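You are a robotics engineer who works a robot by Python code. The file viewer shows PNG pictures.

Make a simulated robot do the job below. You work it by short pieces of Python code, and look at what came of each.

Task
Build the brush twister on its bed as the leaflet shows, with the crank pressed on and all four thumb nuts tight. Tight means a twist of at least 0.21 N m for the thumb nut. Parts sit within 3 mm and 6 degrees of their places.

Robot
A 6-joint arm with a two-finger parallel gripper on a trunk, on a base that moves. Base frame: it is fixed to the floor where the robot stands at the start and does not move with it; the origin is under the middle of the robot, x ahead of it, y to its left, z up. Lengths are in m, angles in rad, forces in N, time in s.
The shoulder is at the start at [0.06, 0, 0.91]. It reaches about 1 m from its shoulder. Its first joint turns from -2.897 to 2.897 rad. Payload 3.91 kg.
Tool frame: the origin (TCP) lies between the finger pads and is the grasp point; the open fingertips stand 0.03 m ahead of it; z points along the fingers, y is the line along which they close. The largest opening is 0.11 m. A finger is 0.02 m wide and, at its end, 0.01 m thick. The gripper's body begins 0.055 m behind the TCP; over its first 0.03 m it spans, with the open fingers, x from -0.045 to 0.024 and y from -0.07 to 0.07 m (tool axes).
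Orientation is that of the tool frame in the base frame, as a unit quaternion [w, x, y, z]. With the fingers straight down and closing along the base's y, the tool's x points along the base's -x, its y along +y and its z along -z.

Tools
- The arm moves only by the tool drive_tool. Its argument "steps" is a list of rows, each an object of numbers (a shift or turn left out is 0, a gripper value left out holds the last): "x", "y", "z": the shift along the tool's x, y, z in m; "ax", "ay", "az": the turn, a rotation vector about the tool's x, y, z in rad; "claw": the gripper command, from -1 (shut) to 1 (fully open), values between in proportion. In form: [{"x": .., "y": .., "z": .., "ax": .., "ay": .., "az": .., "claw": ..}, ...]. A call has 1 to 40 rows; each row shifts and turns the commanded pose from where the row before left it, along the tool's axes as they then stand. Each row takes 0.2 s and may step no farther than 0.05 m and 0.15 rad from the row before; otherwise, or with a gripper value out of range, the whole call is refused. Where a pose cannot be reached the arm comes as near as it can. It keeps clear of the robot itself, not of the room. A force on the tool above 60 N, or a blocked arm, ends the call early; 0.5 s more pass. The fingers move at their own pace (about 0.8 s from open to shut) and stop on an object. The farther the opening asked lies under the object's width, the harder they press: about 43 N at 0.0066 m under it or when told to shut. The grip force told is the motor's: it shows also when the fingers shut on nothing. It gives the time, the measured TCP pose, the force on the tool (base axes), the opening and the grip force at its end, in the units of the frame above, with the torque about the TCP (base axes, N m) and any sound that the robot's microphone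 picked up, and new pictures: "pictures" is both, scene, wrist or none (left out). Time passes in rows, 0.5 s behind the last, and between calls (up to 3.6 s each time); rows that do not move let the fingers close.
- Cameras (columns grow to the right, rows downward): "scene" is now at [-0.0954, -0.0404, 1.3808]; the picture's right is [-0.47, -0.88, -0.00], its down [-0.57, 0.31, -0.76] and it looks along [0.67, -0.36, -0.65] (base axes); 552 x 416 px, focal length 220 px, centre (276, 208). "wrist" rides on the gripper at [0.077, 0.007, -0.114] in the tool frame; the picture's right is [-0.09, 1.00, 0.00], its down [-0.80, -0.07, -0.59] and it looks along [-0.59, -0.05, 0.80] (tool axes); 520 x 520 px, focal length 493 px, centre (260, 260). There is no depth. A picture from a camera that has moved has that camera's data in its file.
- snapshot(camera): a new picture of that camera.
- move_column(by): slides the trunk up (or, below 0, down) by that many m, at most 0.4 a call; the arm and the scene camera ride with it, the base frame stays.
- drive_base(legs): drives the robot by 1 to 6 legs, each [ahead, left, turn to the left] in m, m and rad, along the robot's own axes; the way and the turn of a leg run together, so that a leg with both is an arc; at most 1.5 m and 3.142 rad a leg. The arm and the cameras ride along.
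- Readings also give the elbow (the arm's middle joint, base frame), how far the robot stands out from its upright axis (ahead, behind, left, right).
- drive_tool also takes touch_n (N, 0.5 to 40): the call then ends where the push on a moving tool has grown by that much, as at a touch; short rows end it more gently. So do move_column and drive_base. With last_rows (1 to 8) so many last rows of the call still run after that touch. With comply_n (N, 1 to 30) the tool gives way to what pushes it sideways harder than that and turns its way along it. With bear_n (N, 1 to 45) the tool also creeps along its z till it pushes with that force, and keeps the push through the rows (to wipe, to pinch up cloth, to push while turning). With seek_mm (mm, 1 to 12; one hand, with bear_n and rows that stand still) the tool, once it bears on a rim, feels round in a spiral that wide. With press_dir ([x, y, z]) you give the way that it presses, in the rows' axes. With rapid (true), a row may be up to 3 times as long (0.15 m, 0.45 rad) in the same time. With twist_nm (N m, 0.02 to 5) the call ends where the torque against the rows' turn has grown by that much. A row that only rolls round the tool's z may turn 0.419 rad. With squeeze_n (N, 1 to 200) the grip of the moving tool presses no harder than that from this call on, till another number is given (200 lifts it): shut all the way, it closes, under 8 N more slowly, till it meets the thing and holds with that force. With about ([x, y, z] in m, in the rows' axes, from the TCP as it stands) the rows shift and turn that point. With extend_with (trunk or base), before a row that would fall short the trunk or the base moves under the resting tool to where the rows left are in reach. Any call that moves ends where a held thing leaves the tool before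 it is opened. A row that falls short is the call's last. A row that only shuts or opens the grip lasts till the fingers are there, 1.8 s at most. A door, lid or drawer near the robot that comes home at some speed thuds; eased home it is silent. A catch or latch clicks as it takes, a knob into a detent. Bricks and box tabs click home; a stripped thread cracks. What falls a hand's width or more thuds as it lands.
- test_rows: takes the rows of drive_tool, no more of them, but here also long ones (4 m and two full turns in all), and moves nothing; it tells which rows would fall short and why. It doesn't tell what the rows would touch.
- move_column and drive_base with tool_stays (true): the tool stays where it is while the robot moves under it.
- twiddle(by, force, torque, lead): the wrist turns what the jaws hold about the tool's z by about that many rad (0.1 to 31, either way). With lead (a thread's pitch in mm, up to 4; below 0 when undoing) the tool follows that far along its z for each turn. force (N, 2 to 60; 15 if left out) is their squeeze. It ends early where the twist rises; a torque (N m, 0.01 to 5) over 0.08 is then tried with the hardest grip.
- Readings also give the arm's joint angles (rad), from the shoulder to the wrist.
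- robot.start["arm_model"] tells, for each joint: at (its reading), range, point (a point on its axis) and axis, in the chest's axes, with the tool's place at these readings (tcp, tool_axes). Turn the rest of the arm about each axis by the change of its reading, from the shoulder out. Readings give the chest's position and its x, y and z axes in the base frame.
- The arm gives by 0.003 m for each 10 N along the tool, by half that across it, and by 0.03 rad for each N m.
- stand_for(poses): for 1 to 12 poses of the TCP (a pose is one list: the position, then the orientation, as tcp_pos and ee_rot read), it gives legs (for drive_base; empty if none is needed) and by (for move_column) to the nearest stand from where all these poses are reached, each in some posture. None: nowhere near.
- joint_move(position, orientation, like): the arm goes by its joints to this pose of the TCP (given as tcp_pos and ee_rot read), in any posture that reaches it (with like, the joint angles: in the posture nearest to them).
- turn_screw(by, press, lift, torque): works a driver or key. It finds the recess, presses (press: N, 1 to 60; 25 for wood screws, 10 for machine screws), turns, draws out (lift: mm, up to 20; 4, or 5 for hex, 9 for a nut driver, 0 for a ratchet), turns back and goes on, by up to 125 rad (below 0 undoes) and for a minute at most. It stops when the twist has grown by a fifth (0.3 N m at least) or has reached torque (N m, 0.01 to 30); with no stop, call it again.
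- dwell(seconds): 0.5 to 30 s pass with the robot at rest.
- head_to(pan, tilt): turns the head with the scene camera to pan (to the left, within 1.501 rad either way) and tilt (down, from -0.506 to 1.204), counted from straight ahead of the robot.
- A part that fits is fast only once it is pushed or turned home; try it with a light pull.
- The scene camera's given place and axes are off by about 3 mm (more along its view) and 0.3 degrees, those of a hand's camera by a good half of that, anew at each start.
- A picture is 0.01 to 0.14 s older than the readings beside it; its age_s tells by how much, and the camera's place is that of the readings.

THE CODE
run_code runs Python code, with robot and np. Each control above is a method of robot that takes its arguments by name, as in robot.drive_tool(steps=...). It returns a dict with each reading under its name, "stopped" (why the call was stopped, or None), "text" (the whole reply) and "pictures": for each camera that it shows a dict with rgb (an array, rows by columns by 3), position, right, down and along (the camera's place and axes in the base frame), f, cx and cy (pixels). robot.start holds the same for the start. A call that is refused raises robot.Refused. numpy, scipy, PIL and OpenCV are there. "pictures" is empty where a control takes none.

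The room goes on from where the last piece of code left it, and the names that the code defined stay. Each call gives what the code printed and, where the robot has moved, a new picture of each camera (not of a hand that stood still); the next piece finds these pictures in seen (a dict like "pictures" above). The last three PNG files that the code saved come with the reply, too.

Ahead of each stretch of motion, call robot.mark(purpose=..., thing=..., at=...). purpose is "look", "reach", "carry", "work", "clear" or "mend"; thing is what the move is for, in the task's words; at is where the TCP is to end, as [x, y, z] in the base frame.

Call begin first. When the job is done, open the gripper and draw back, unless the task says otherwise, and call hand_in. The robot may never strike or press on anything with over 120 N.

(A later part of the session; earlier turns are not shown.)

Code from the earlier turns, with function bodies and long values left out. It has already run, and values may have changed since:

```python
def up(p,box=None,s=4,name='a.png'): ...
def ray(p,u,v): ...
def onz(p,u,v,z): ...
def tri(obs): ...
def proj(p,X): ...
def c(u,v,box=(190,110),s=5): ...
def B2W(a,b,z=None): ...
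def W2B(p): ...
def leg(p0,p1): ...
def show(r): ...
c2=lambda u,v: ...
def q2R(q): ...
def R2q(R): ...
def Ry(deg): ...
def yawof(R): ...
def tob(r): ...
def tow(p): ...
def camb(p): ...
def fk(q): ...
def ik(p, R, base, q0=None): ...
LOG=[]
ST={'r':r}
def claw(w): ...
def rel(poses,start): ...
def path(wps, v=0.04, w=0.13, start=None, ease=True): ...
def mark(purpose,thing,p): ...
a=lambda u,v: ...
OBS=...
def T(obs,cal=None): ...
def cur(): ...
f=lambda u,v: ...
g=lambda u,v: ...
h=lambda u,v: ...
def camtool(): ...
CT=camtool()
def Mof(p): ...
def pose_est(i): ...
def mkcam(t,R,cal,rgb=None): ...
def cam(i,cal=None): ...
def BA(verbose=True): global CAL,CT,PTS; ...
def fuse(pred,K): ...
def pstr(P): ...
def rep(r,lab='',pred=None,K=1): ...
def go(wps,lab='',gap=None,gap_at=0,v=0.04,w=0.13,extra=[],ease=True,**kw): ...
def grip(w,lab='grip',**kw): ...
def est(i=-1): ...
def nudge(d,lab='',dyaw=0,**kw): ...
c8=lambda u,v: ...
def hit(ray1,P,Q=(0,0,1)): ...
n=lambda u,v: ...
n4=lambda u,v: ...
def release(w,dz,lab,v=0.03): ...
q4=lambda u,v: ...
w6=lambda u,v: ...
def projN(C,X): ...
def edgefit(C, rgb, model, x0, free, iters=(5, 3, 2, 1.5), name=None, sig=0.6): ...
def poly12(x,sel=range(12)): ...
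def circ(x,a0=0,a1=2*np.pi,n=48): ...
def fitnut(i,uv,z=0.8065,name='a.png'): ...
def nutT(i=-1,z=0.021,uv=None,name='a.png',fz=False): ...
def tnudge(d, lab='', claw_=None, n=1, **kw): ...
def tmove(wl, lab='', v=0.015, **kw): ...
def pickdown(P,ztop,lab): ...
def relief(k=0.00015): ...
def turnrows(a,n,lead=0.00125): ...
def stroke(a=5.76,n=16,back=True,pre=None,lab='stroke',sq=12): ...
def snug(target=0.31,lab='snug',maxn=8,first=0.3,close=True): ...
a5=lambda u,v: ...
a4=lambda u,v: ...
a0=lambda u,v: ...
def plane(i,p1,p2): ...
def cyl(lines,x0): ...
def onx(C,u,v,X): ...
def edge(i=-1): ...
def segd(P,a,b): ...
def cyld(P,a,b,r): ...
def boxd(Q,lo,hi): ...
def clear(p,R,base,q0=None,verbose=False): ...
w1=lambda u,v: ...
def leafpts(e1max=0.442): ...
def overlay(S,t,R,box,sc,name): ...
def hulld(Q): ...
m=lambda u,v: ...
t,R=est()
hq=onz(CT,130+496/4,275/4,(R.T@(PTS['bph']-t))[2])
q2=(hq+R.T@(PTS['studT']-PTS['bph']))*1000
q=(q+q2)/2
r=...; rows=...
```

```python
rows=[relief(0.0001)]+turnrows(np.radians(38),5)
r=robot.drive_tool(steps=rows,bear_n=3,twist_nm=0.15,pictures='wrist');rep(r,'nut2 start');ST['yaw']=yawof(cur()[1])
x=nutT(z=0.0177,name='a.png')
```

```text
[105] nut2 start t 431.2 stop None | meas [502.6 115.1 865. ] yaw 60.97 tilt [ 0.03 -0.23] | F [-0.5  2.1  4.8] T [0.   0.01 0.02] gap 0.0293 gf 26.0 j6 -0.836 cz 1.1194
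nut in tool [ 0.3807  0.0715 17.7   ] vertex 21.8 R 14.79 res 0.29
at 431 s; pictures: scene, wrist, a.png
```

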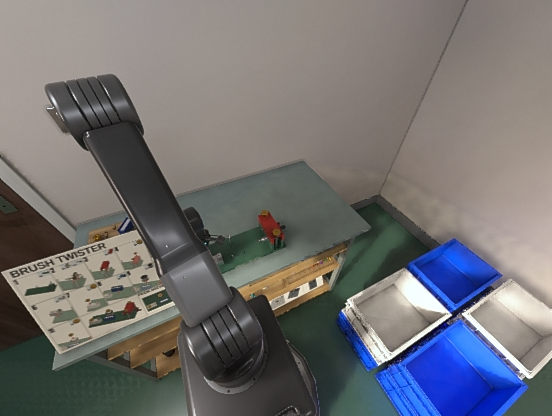

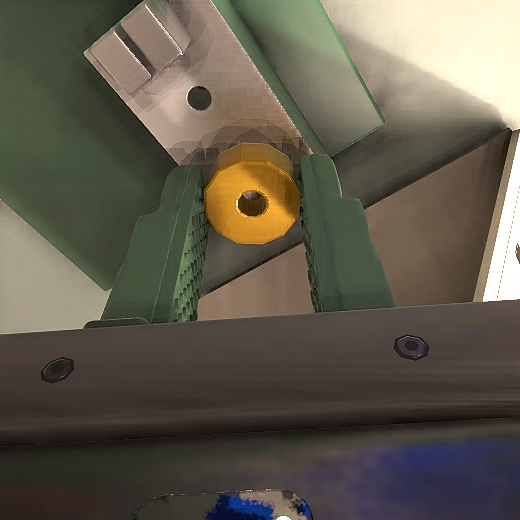

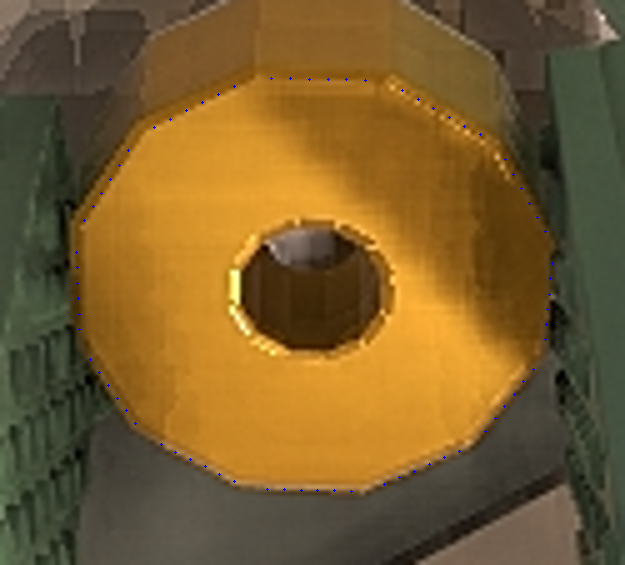

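```python
rl=relief(0.00015)
rows=[{'claw':claw(0.036)},dict(z=-0.0013,**rl)]+turnrows(-np.radians(54.5),5,0)
r=robot.drive_tool(steps=rows,twist_nm=0.1,pictures='wrist');rep(r,'nut2 back');ST['yaw']=yawof(cur()[1])
x=nutT(z=0.018,name='a.png')
print('leaflet corner px',proj(cam(-1),np.array([0.4414,0.0248,0.7836])),'plate',proj(cam(-1),np.array([0.4458,0.2,0.787])))
```

```text
[106] nut2 back t 433.6 stop None | meas [503.6 115.1 864.6] yaw 115.60 tilt [ 0.07 -0.21] | F [-0.1  0.2  1. ] T [-0.01  0.    0.02] gap 0.036 gf 0.0 j6 -1.78 cz 1.1193
nut in tool [ 0.0207 -0.0711 18.    ] vertex 18.5 R 14.45 res 0.11
leaflet corner px [377.1542 296.4319] plate [ 23.0098 186.5781]
at 434 s; pictures: scene, wrist, a.png
```

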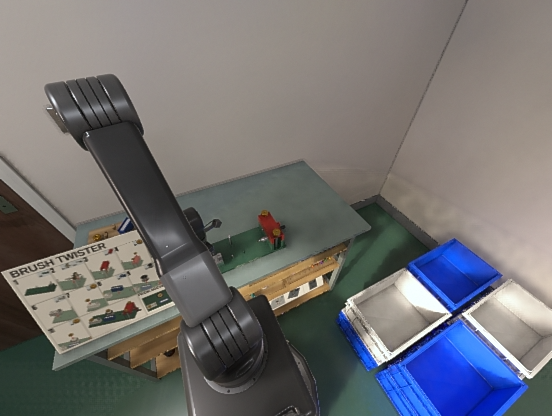

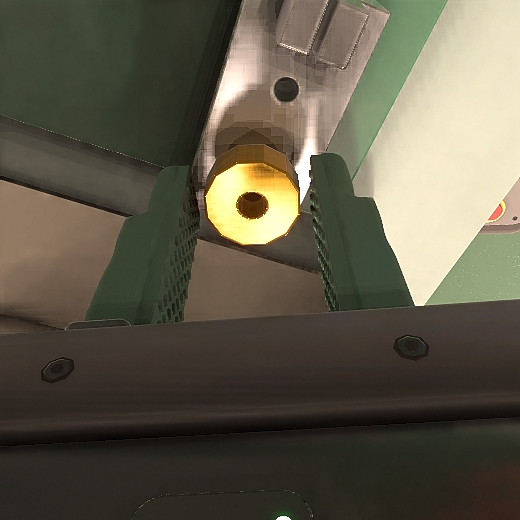

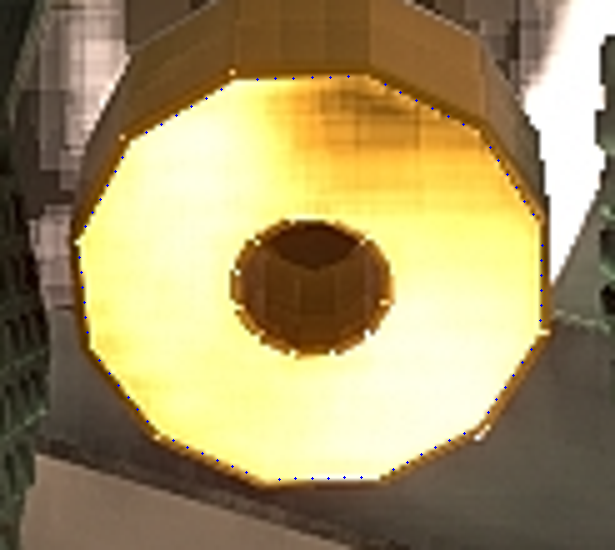

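```python
def shorts(n,lab='shorts',a=np.pi/3):
    cyc=[{'claw':-1}]+[dict(az=a/3,z=0.00125*a/3/(2*np.pi)) for _ in range(3)]+[{'claw':claw(0.036)}]+[dict(az=-a/3) for _ in range(3)]
    r=robot.drive_tool(steps=[dict(c_) for _ in range(n) for c_ in cyc],squeeze_n=12,twist_nm=0.12,pictures='wrist');rep(r,lab);ST['yaw']=yawof(cur()[1]);return r
r=shorts(5)
x=nutT(z=0.018,name='a.png')
```

```text
[107] shorts t 449.3 stop None | meas [503.9 114.7 863.6] yaw 115.66 tilt [ 0.16 -0.11] | F [ 0.2 -0.4 -0.7] T [ 0.01  0.01 -0.03] gap 0.0356 gf 0.0 j6 -1.791 cz 1.1193
nut in tool [-0.2499  0.3639 18.    ] vertex 15.1 R 14.50 res 0.18
at 449 s; pictures: scene, wrist, a.png
```

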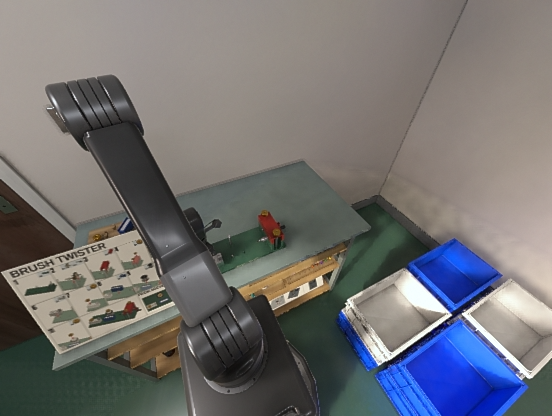

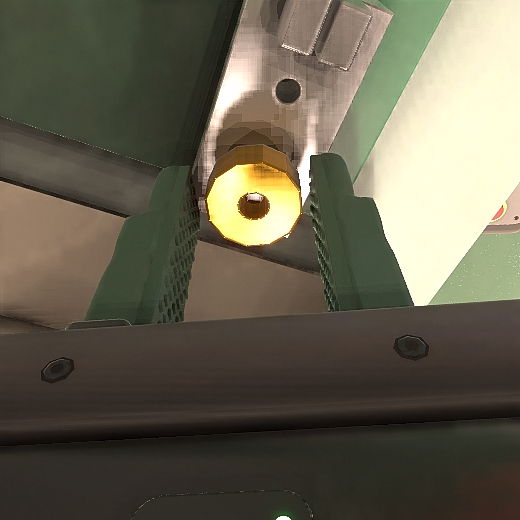

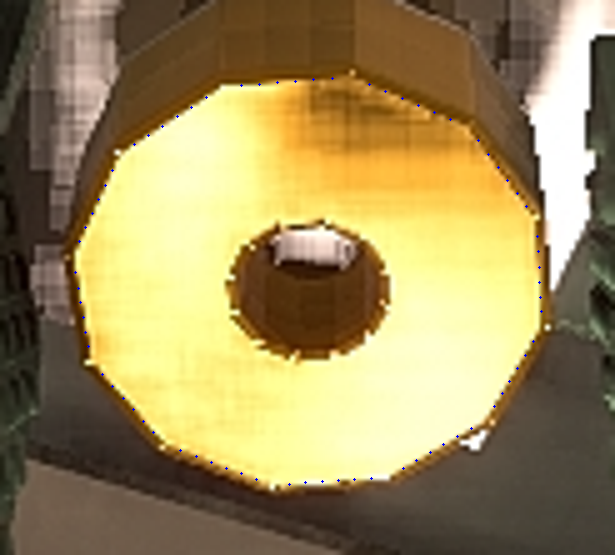

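```python
for k in range(3):
    r=shorts(5)
    if r['stopped']: break
x=nutT(z=0.018,name='a.png')
```

```text
[108] shorts t 464.6 stop None | meas [504.2 115.8 862.8] yaw 115.65 tilt [-0.01 -0.07] | F [-0.3 -0.6 -0.4] T [0.   0.   0.01] gap 0.0356 gf 0.0 j6 -1.798 cz 1.1193
[109] shorts t 480.3 stop None | meas [503.2 115.6 860.1] yaw 115.67 tilt [0.17 0.02] | F [0.  0.  0.3] T [-0.01 -0.01 -0.03] gap 0.0356 gf 0.1 j6 -1.799 cz 1.1193
[110] shorts t 495.8 stop None | meas [504.  114.6 859.4] yaw 115.69 tilt [0.   0.12] | F [-0.6  0.2  0.2] T [-0.01  0.    0.  ] gap 0.0355 gf 0.1 j6 -1.81 cz 1.1193
nut in tool [-0.9085  0.3286 18.    ] vertex 15.1 R 14.62 res 0.18
at 496 s; pictures: scene, wrist, a.png
```

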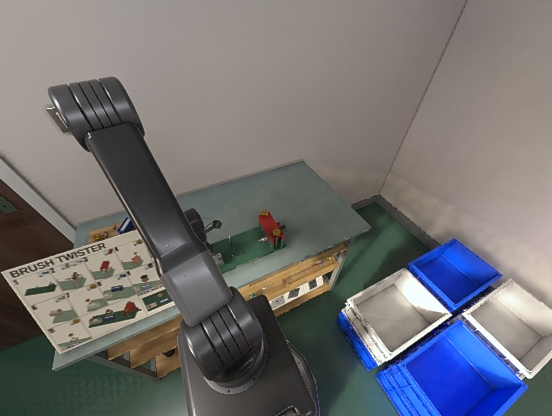

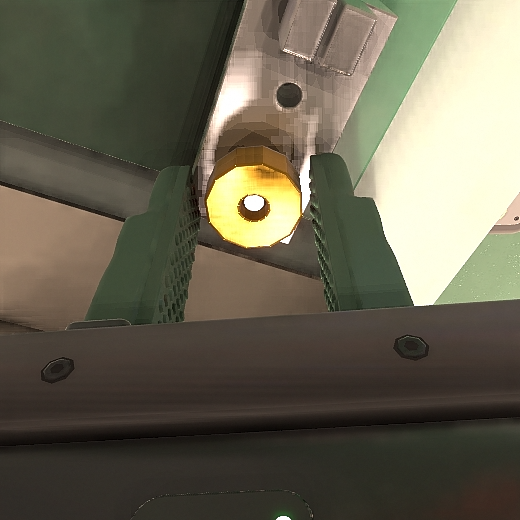

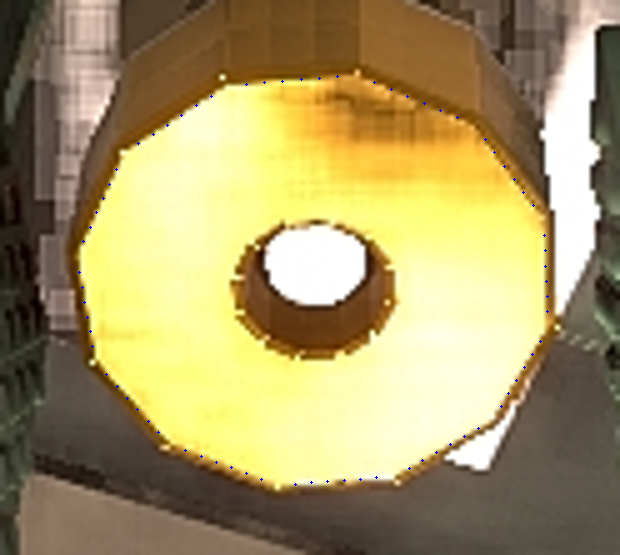

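```python
a_=np.pi/3
for k in range(8):
    rows=[{'claw':-1}]+[dict(az=a_/4,z=0.00125*a_/4/(2*np.pi)) for _ in range(4)]
    r=robot.drive_tool(steps=rows,squeeze_n=15,twist_nm=0.12,pictures='wrist');rep(r,'one');ST['yaw']=yawof(cur()[1])
    if r['stopped'] or r['wrist_torque'][2]>0.08: break
    r=robot.drive_tool(steps=[{'claw':claw(0.036)}]+[dict(az=-a_/3) for _ in range(3)]);ST['r']=r;ST['cmd']=None
x=nutT(z=0.017,name='a.png')
```

```text
[111] one t 497.9 stop None | meas [503.2 114.7 858.9] yaw 55.18 tilt [ 0.08 -0.33] | F [ 3.   0.6 -0.8] T [-0.01  0.06  0.01] gap 0.0286 gf 12.6 j6 -0.71 cz 1.1193
[112] one t 502.1 stop None | meas [503.6 115.9 858.8] yaw 55.16 tilt [-0.02 -0.07] | F [2.1 0.9 0.4] T [ 0.02 -0.02 -0.01] gap 0.0287 gf 12.6 j6 -0.737 cz 1.1192
[113] one t 506.0 stop None | meas [503.9 114.9 858. ] yaw 55.24 tilt [-0.05 -0.22] | F [ 3.5 -1.2  0. ] T [ 0.01 -0.03  0.06] gap 0.0286 gf 12.8 j6 -0.738 cz 1.1192
[114] one t 510.4 stop stopped in row 5: the torque grew by the amount asked; the commanded pose is now the measured one | meas [502.2 114.4 858.1] yaw 84.08 tilt [-0.06 -0.14] | F [-1.3 -0.2  0.6] T [0.04 0.01 0.14] gap 0.0286 gf 13.0 j6 -1.237 cz 1.1192
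   > stopped in row 5: the torque grew by the amount asked; the commanded pose is now the measured one
nut in tool [ 0.2596 -0.3179 17.    ] vertex 14.9 R 14.88 res 0.26
at 510 s; pictures: scene, wrist, a.png
```

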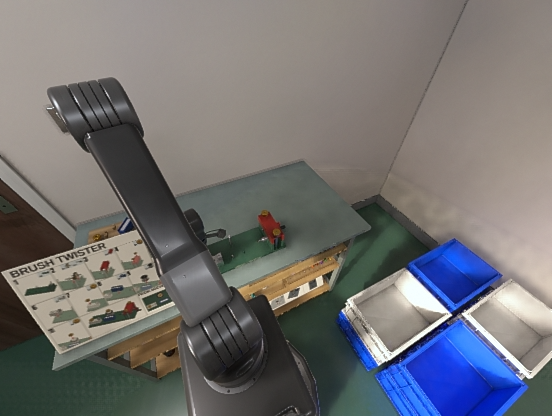

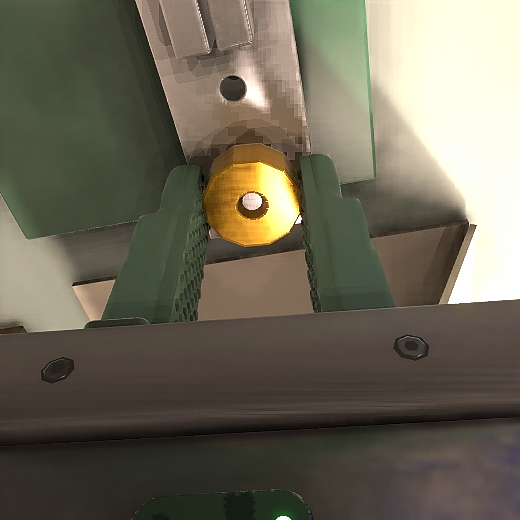

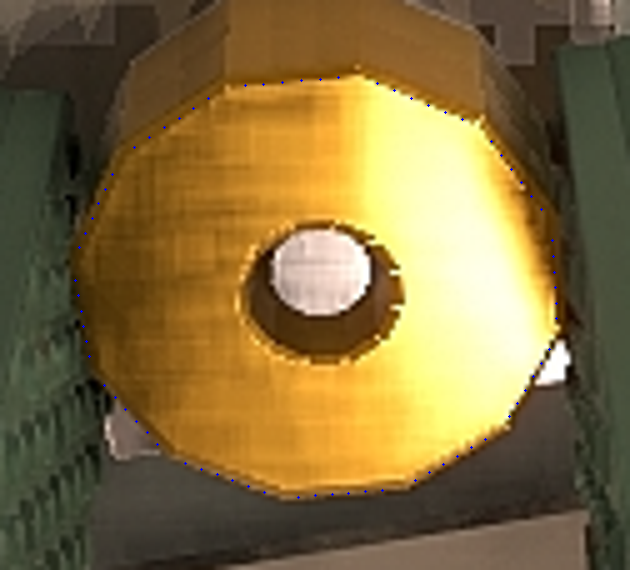

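```python
r=robot.drive_tool(steps=[{'claw':claw(0.036)}]+[dict(az=-np.pi/12) for _ in range(2)]);ST['r']=r;ST['cmd']=None
r=robot.drive_tool(steps=[{'claw':-1}],squeeze_n=43);ST['r']=r
tot=0;step=0.6
while True:
    n=max(2,int(np.ceil(step/0.1)));rows=turnrows(step,n);rows[0].update(relief(0.0001))
    r=robot.drive_tool(steps=rows,twist_nm=0.42);tot+=step;ST['r']=r
    tz=r['wrist_torque'][2];print(tot,tz,r['force'],r['finger_gap'],r['stopped'],'heard' in r['text'])
    if tz>=0.30 or r['stopped'] or tot>1.0: break
    step=min(float(np.clip((0.32-tz)/0.22,0.1,0.4)),1.05-tot)
rep(r,'tail tight');ST['yaw']=yawof(cur()[1])
x=nutT(z=0.017,name='a.png')
```

```text
0.6 0.24 [0.5, 1.8, 1.2] 0.0282 None False
0.9636363636363636 0.34 [1.6, 2.4, 0.5] 0.0282 None False
[115] tail tight t 516.5 stop None | meas [503.6 115.3 857.2] yaw 59.63 tilt [-0.09  0.02] | F [-0.5  2.8  0.5] T [0.03 0.04 0.34] gap 0.0282 gf 43.2 j6 -0.829 cz 1.1193
nut in tool [-1.1865 -0.1028 17.    ] vertex 15.3 R 15.01 res 0.29
at 516 s; pictures: scene, wrist, a.png
```

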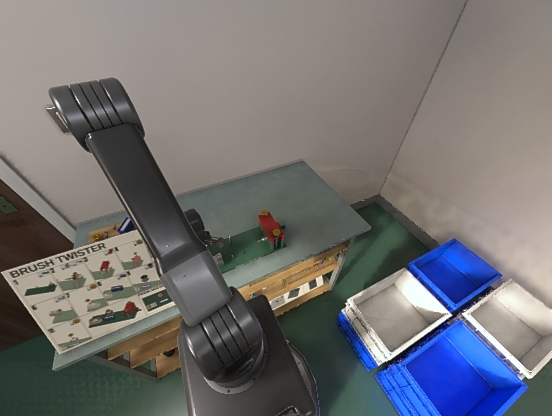

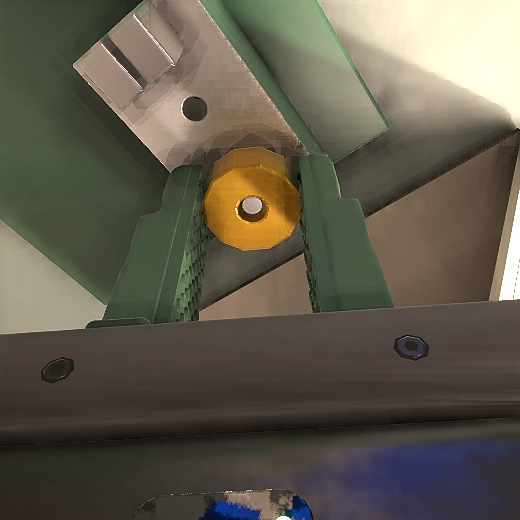

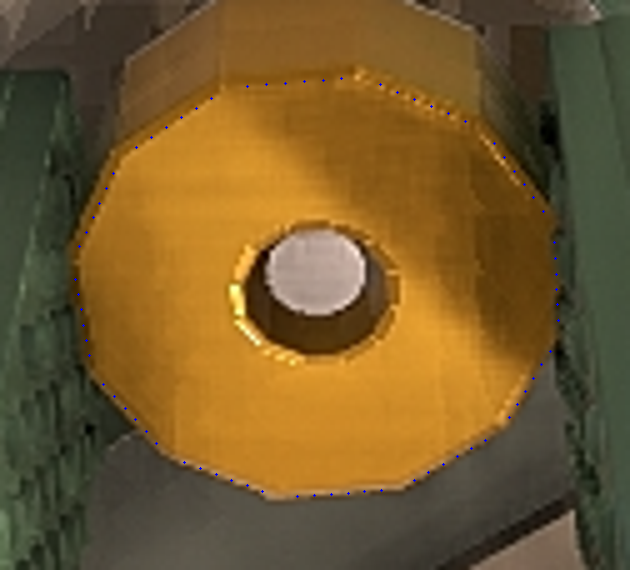

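```python
import inspect
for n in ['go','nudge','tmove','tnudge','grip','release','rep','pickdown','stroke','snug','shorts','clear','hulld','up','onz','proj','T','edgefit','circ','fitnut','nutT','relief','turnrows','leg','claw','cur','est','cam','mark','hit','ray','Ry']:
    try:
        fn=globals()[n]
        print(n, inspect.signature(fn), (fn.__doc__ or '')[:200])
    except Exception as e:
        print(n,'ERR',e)
print(ST)
print(len(LOG)); print(LOG[-1].keys() if isinstance(LOG[-1],dict) else type(LOG[-1]))
print(cur())
print({k:np.round(v,4) for k,v in PTS.items()})
```

```text
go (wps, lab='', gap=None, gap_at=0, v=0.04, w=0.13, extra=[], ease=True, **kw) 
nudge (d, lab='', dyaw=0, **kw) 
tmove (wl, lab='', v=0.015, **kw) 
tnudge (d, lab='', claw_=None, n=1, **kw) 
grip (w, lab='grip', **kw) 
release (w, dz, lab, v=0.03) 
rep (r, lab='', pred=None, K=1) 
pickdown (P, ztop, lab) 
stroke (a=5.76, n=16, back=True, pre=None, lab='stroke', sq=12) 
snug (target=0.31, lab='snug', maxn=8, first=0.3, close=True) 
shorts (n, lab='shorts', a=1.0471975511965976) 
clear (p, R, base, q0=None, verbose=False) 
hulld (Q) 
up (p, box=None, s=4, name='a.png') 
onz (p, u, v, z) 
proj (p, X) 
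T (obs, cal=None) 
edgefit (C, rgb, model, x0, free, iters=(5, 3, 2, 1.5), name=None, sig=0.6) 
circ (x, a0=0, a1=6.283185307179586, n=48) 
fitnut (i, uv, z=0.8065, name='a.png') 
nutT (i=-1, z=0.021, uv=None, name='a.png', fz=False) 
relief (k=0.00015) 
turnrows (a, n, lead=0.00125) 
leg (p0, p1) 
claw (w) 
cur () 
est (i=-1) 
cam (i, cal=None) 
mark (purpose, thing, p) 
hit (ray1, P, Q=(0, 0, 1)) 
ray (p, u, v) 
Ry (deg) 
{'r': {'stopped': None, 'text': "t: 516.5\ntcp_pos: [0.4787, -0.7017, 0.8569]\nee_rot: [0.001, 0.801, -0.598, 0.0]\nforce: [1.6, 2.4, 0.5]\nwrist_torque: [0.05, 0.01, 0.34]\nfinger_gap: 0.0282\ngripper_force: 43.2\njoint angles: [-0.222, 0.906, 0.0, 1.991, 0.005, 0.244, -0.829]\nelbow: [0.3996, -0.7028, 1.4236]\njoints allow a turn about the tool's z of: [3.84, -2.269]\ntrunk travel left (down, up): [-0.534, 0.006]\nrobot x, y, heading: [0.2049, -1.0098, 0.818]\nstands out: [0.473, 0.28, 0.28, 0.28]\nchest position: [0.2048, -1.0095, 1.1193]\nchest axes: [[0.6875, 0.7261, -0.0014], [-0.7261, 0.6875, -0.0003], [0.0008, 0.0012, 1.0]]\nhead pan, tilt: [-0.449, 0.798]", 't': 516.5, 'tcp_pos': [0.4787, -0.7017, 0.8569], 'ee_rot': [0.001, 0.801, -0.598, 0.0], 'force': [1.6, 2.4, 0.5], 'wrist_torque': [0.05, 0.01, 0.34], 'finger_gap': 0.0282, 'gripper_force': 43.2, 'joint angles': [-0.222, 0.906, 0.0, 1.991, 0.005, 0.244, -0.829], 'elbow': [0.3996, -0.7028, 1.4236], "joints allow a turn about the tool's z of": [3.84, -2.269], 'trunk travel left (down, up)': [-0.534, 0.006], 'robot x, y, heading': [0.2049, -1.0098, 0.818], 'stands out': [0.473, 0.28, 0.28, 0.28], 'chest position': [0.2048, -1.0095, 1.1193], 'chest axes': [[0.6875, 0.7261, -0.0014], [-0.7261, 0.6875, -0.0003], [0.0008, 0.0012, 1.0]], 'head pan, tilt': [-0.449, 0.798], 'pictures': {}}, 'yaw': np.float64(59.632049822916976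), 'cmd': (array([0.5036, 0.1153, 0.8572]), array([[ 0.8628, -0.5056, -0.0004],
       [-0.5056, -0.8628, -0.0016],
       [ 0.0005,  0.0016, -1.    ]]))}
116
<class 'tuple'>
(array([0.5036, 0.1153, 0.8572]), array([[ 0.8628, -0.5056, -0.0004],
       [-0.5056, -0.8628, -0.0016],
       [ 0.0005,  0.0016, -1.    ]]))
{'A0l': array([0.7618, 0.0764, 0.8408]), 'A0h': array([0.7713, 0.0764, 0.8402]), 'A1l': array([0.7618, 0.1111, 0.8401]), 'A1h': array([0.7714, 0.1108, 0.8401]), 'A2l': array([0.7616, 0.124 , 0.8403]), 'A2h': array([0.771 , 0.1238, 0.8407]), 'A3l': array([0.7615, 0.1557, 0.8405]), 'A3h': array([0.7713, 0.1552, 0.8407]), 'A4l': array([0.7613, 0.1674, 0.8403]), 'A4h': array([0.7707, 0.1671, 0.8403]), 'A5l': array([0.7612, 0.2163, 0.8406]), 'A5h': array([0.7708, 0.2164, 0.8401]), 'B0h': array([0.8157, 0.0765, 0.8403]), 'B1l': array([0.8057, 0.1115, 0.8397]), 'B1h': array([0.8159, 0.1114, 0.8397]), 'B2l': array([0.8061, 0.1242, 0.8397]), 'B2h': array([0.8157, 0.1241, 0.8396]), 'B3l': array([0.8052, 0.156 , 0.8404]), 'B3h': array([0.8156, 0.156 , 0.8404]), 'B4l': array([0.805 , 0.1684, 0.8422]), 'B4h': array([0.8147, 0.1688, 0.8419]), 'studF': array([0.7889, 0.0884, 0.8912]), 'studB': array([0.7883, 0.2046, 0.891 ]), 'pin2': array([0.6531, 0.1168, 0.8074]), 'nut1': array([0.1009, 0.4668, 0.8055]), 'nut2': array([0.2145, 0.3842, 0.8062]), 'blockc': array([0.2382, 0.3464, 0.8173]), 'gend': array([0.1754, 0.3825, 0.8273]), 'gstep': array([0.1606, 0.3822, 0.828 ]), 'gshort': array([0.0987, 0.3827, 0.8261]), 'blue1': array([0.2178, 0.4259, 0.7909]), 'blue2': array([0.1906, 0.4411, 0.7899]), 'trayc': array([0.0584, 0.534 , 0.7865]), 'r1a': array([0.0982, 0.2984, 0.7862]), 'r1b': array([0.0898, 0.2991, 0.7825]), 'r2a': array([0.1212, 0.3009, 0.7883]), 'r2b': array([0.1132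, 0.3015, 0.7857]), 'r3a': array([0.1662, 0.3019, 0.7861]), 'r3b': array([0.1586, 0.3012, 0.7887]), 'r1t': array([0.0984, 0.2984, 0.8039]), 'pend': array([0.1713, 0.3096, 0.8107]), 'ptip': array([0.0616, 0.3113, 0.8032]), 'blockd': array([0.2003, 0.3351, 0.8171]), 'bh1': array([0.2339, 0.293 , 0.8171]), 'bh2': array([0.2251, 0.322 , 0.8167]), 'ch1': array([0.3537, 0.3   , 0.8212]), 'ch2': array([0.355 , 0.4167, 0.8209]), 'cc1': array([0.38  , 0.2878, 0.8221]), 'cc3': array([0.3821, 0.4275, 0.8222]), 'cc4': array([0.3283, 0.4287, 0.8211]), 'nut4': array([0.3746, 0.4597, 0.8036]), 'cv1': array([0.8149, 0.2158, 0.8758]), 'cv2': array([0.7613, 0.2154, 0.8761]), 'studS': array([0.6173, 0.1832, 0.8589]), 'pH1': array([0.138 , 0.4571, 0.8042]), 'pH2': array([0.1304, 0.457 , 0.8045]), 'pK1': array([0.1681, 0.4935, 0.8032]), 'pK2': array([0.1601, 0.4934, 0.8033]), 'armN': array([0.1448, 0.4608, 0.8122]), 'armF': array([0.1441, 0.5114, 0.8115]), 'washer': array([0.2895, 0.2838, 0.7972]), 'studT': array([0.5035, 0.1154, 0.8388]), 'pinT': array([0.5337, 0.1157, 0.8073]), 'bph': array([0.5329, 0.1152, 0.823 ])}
at 516 s; pictures: none, as the robot has not moved
```

```python
from PIL import Image
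print([ (i,LOG[i][0] if isinstance(LOG[i][0],str) else type(LOG[i][0])) for i in range(len(LOG))])
print([type(x) for x in LOG[2]])
up(cam(2),None,2,'a.png'); up(cam(4),None,2,'b.png'); up(cam(31),None,2,'c.png')
```

```text
[(0, 'W0'), (1, 'W1'), (2, 'bed far'), (3, 'bed near'), (4, 'tray far'), (5, 'gear above'), (6, 'gear down'), (7, 'grip'), (8, 'gear over'), (9, 'gear low'), (10, 'gear seat'), (11, 'gear seat2'), (12, 'gear seat3'), (13, 'gear left'), (14, 'pin above'), (15, 'pin down'), (16, 'pin touch'), (17, 'grip'), (18, 'pin up'), (19, 'pin over'), (20, 'pin low'), (21, 'pin seat'), (22, 'pin seat2'), (23, 'pin left'), (24, 'cover above'), (25, 'cover down'), (26, 'grip'), (27, 'cover over'), (28, 'cover seat'), (29, 'cover seat2'), (30, 'cover left'), (31, 'nut4 above'), (32, 'nut4 down'), (33, 'nut4 grip'), (34, 'nut4 over'), (35, 'nut4 low'), (36, 'nut4 touch'), (37, 'nut4 start'), (38, 'nut4 pull'), (39, 'nut4 tw1'), (40, 'raise'), (41, 'nut4 tw2'), (42, 'nut4 tw3'), (43, 'up'), (44, 'nut3 above'), (45, 'nut3 down'), (46, 'nut3 grip'), (47, 'nut3 over'), (48, 'nut3 low'), (49, 'nut3 touch'), (50, 'nut3 start'), (51, 'nut3 back'), (52, 'stroke'), (53, 'stroke back'), (54, 'stroke'), (55, 'stroke back'), (56, 'stroke'), (57, 'stroke back'), (58, 'stroke'), (59, 'snug'), (60, 'snug'), (61, 'rear nut'), (62, 'rear grip'), (63, 'snug'), (64, 'rear left'), (65, 'crank above'), (66, 'crank down'), (67, 'crank grip'), (68, 'crank hard'), (69, 'crank over'), (70, 'crank line'), (71, 'crank touch'), (72, 'crank press1'), (73, 'crank unload'), (74, 'crank pull'), (75, 'crank press2'), (76, 'crank press3'), (77, 'unload'), (78, 'pull'), (79, 'pull'), (80, 'pull'), (81, 'pull'), (82, 'pull'), (83, 'pull'), (84, 'back'), (85, 'in'), (86, 'crank press4'), (87, 'crank open'),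 (88, 'crank left'), (89, 'block above'), (90, 'block down'), (91, 'grip'), (92, 'block up'), (93, 'base'), (94, 'block by'), (95, 'block over'), (96, 'block seat'), (97, 'block left'), (98, 'nut2 above'), (99, 'nut2 down'), (100, 'nut2 grip'), (101, 'nut2 over'), (102, 'nut2 low'), (103, 'nut2 touch'), (104, 'nut2 wind'), (105, 'nut2 start'), (106, 'nut2 back'), (107, 'shorts'), (108, 'shorts'), (109, 'shorts'), (110, 'shorts'), (111, 'one'), (112, 'one'), (113, 'one'), (114, 'one'), (115, 'tail tight')]
[<class 'str'>, <class 'dict'>, <class 'numpy.ndarray'>, <class 'numpy.ndarray'>]
at 516 s; pictures: a.png, b.png, c.png
```

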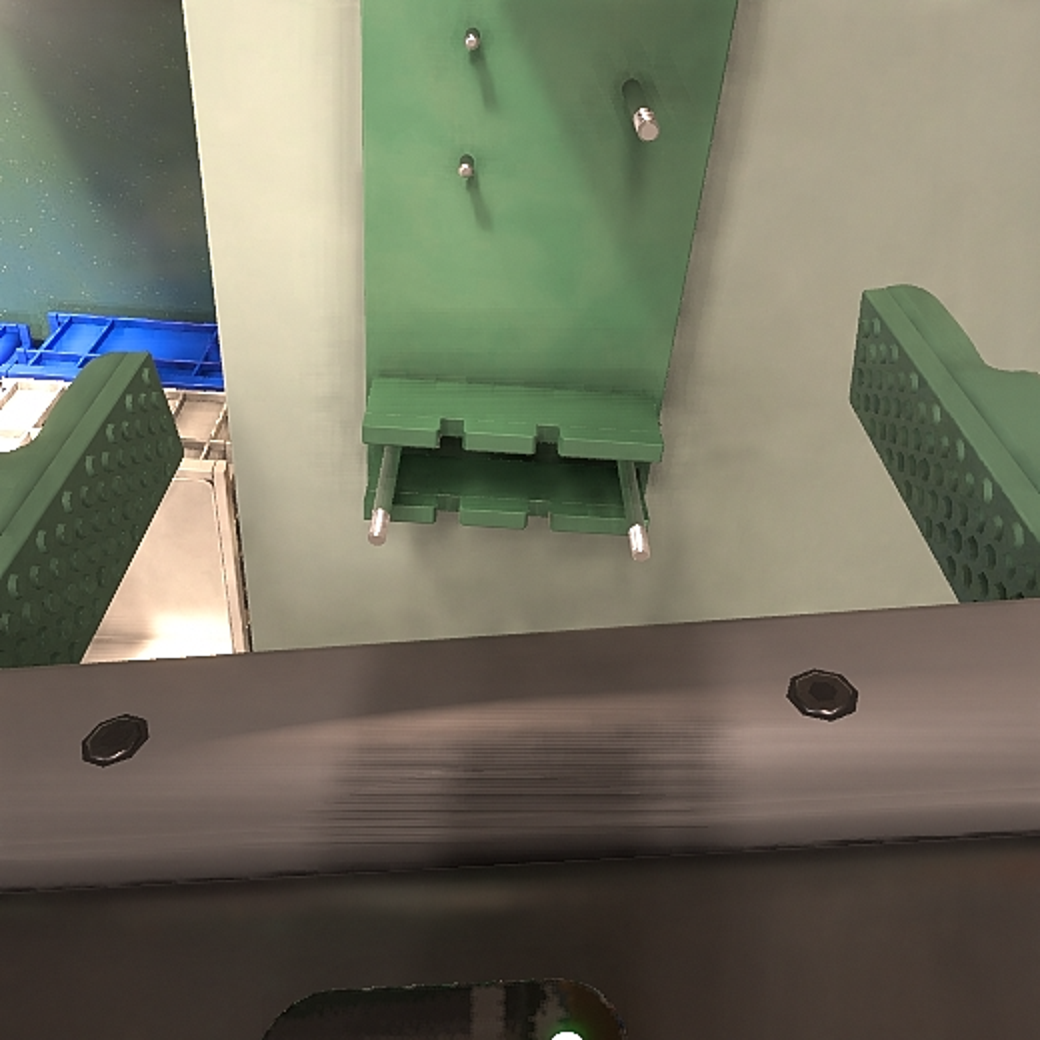

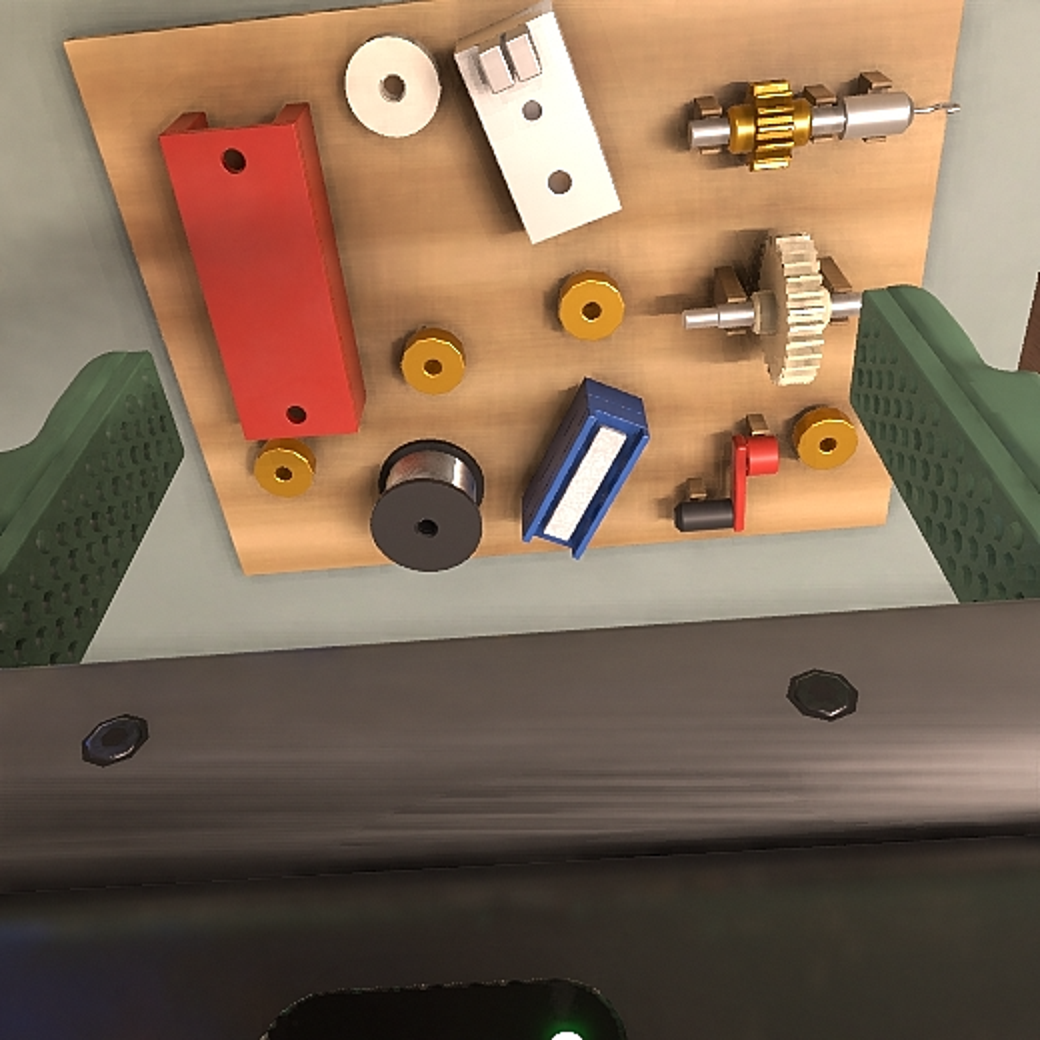

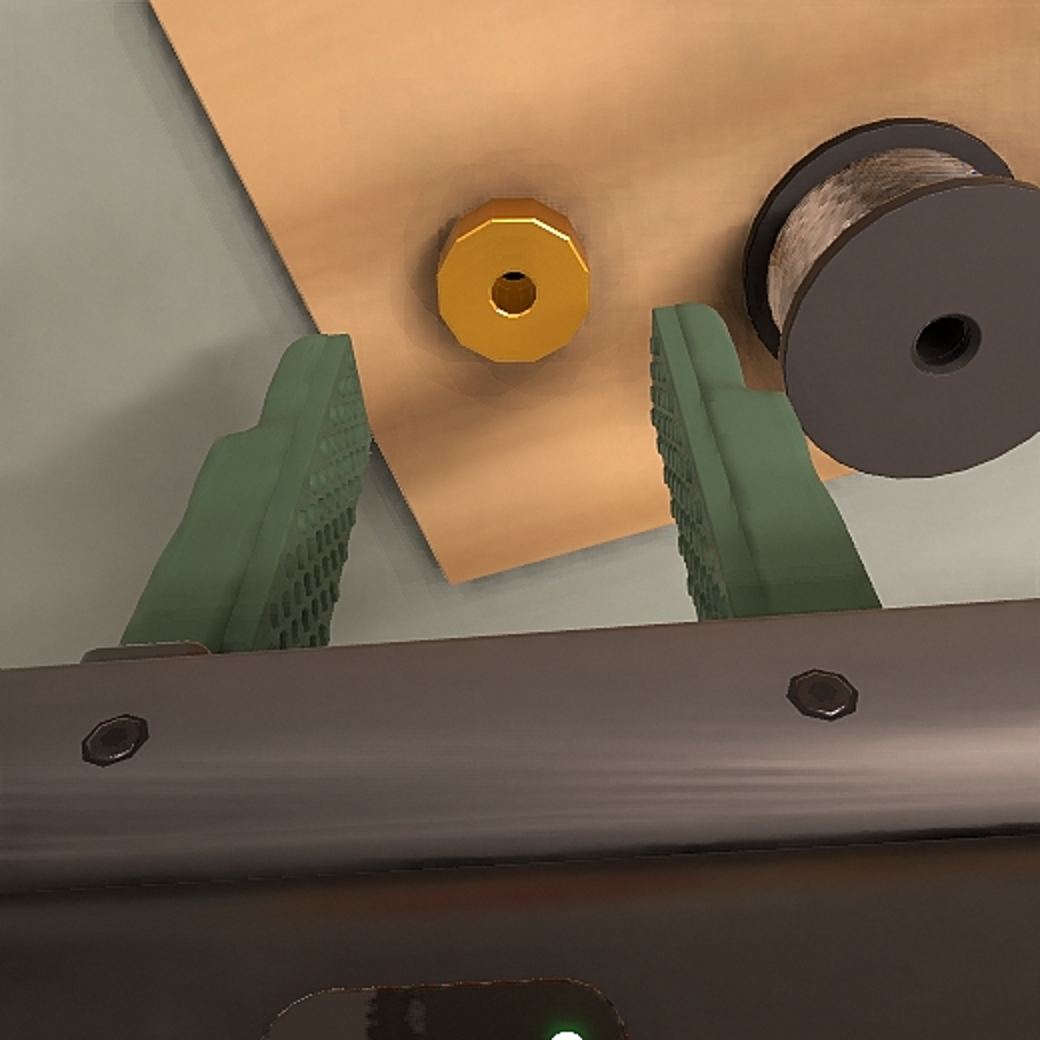

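```python
def vis(P):
    out=[]
    for i in range(len(LOG)):
        C=cam(i)
        uv=proj(C,np.array(P))
        d=(np.array(P)-C['position'])@C['along']
        if d>0 and 0<uv[0]<520 and 0<uv[1]<310: out.append((i,LOG[i][0],np.round(uv).astype(int).tolist(),round(float(d),3)))
    return out
print(vis([0.222,0.468,0.82]))
print(vis([0.60,0.116,0.807]))
print(vis([0.6528,0.116,0.807]))
print(vis([0.30,0.478,0.83]))
up(cam(98),None,2,'a.png'); up(cam(65),None,2,'b.png'); up(cam(44),None,2,'c.png')
```

```text
[(0, 'W0', [76, 262], 0.431), (4, 'tray far', [293, 241], 0.485), (5, 'gear above', [124, 238], 0.302), (24, 'cover above', [503, 309], 0.292)]
[(2, 'bed far', [235, 17], 0.387)]
[(2, 'bed far', [232, 85], 0.418), (3, 'bed near', [493, 76], 0.274), (23, 'pin left', [519, 52], 0.252), (37, 'nut4 start', [27, 268], 0.282), (38, 'nut4 pull', [27, 268], 0.282), (39, 'nut4 tw1', [13, 262], 0.275), (40, 'raise', [13, 258], 0.276), (41, 'nut4 tw2', [56, 293], 0.29), (47, 'nut3 over', [169, 257], 0.341), (48, 'nut3 low', [158, 293], 0.314), (49, 'nut3 touch', [152, 307], 0.3), (50, 'nut3 start', [16, 217], 0.26), (51, 'nut3 back', [121, 293], 0.293), (52, 'stroke', [15, 217], 0.259), (53, 'stroke back', [120, 295], 0.291), (54, 'stroke', [15, 220], 0.258), (55, 'stroke back', [121, 296], 0.289), (56, 'stroke', [14, 219], 0.256), (57, 'stroke back', [120, 297], 0.288)]
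[(4, 'tray far', [215, 261], 0.487), (5, 'gear above', [1, 270], 0.304), (31, 'nut4 above', [484, 158], 0.166), (92, 'block up', [128, 294], 0.327)]
at 516 s; pictures: a.png, b.png, c.png
```

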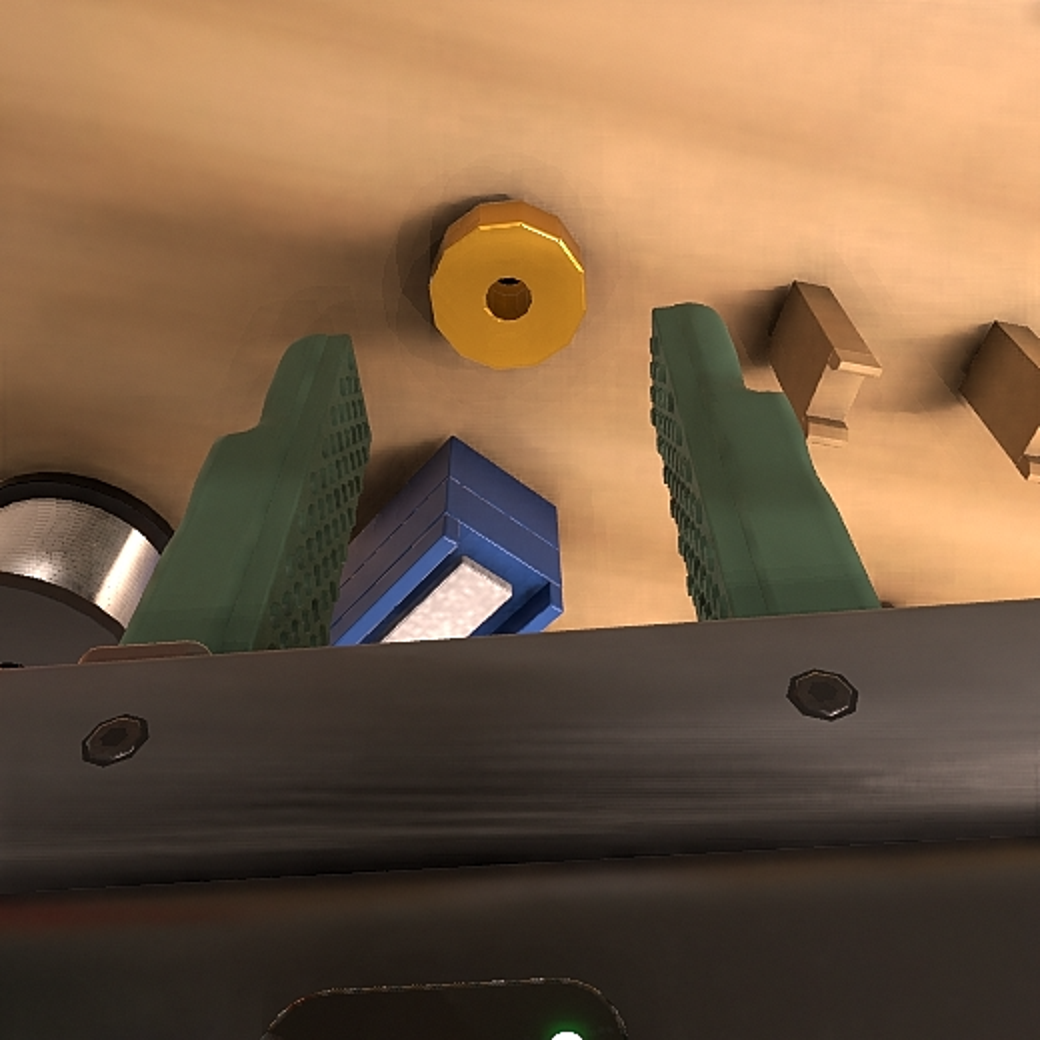

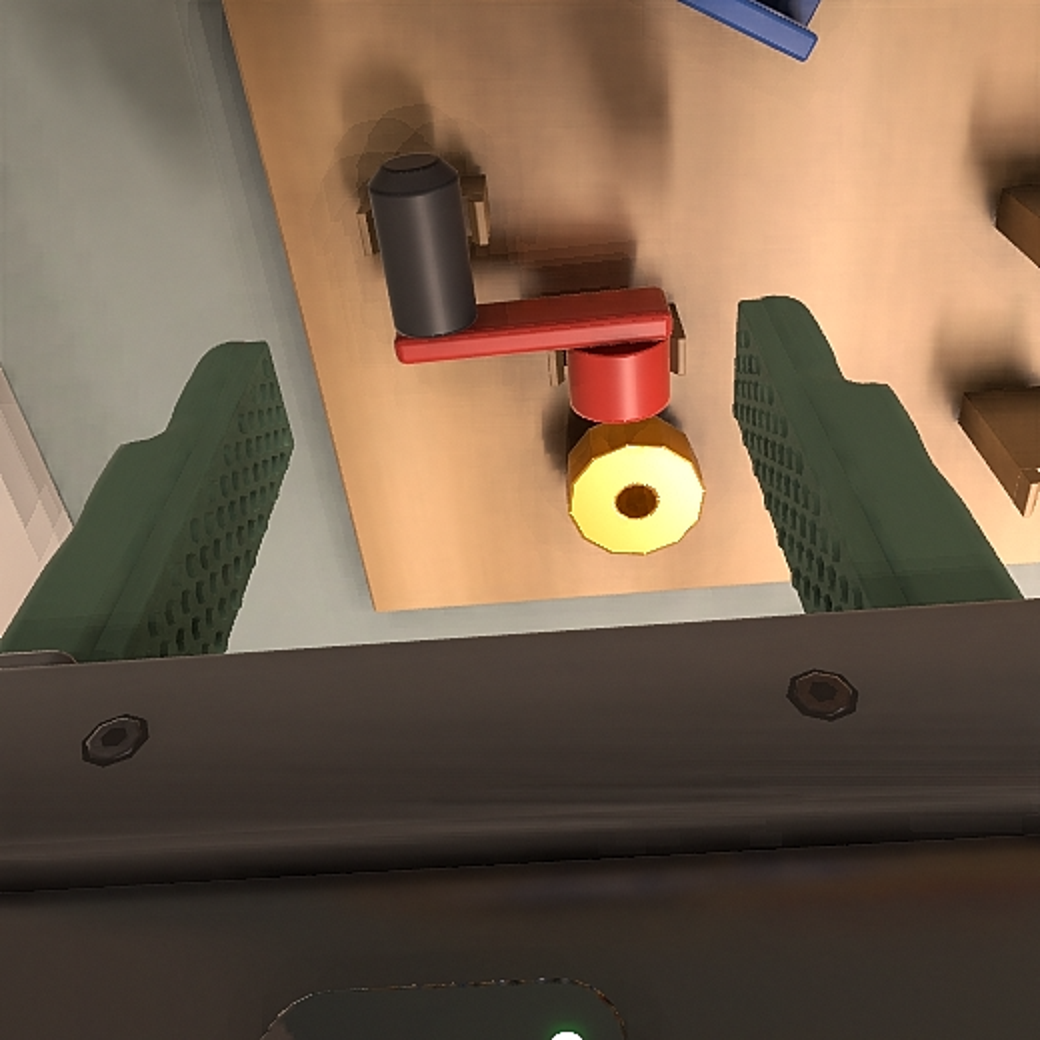

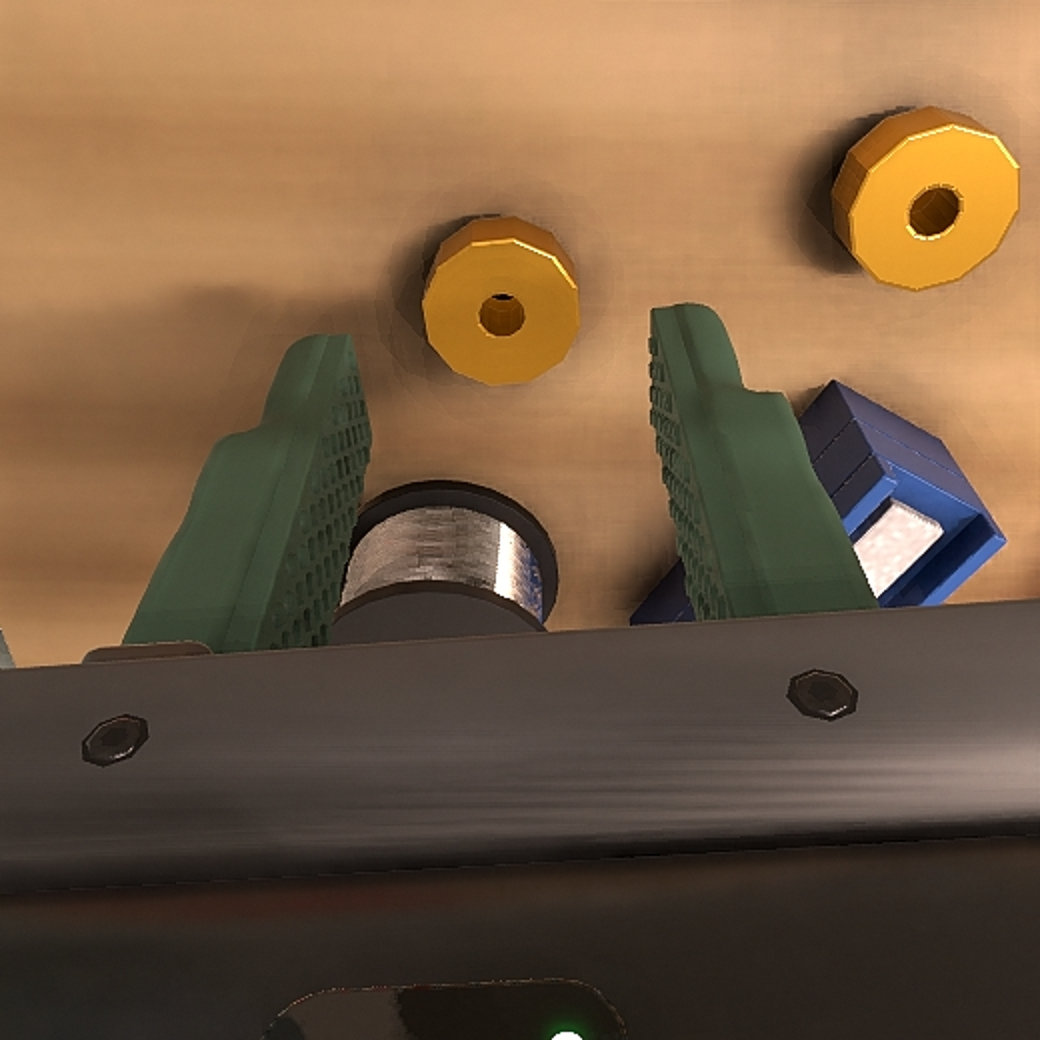

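```python
up(cam(4),(250,180,340,290),9,'a.png'); up(cam(5),(60,140,200,320),6,'b.png'); up(cam(98),(160,205,300,330),7,'c.png')
```

```text
at 516 s; pictures: a.png, b.png, c.png
```

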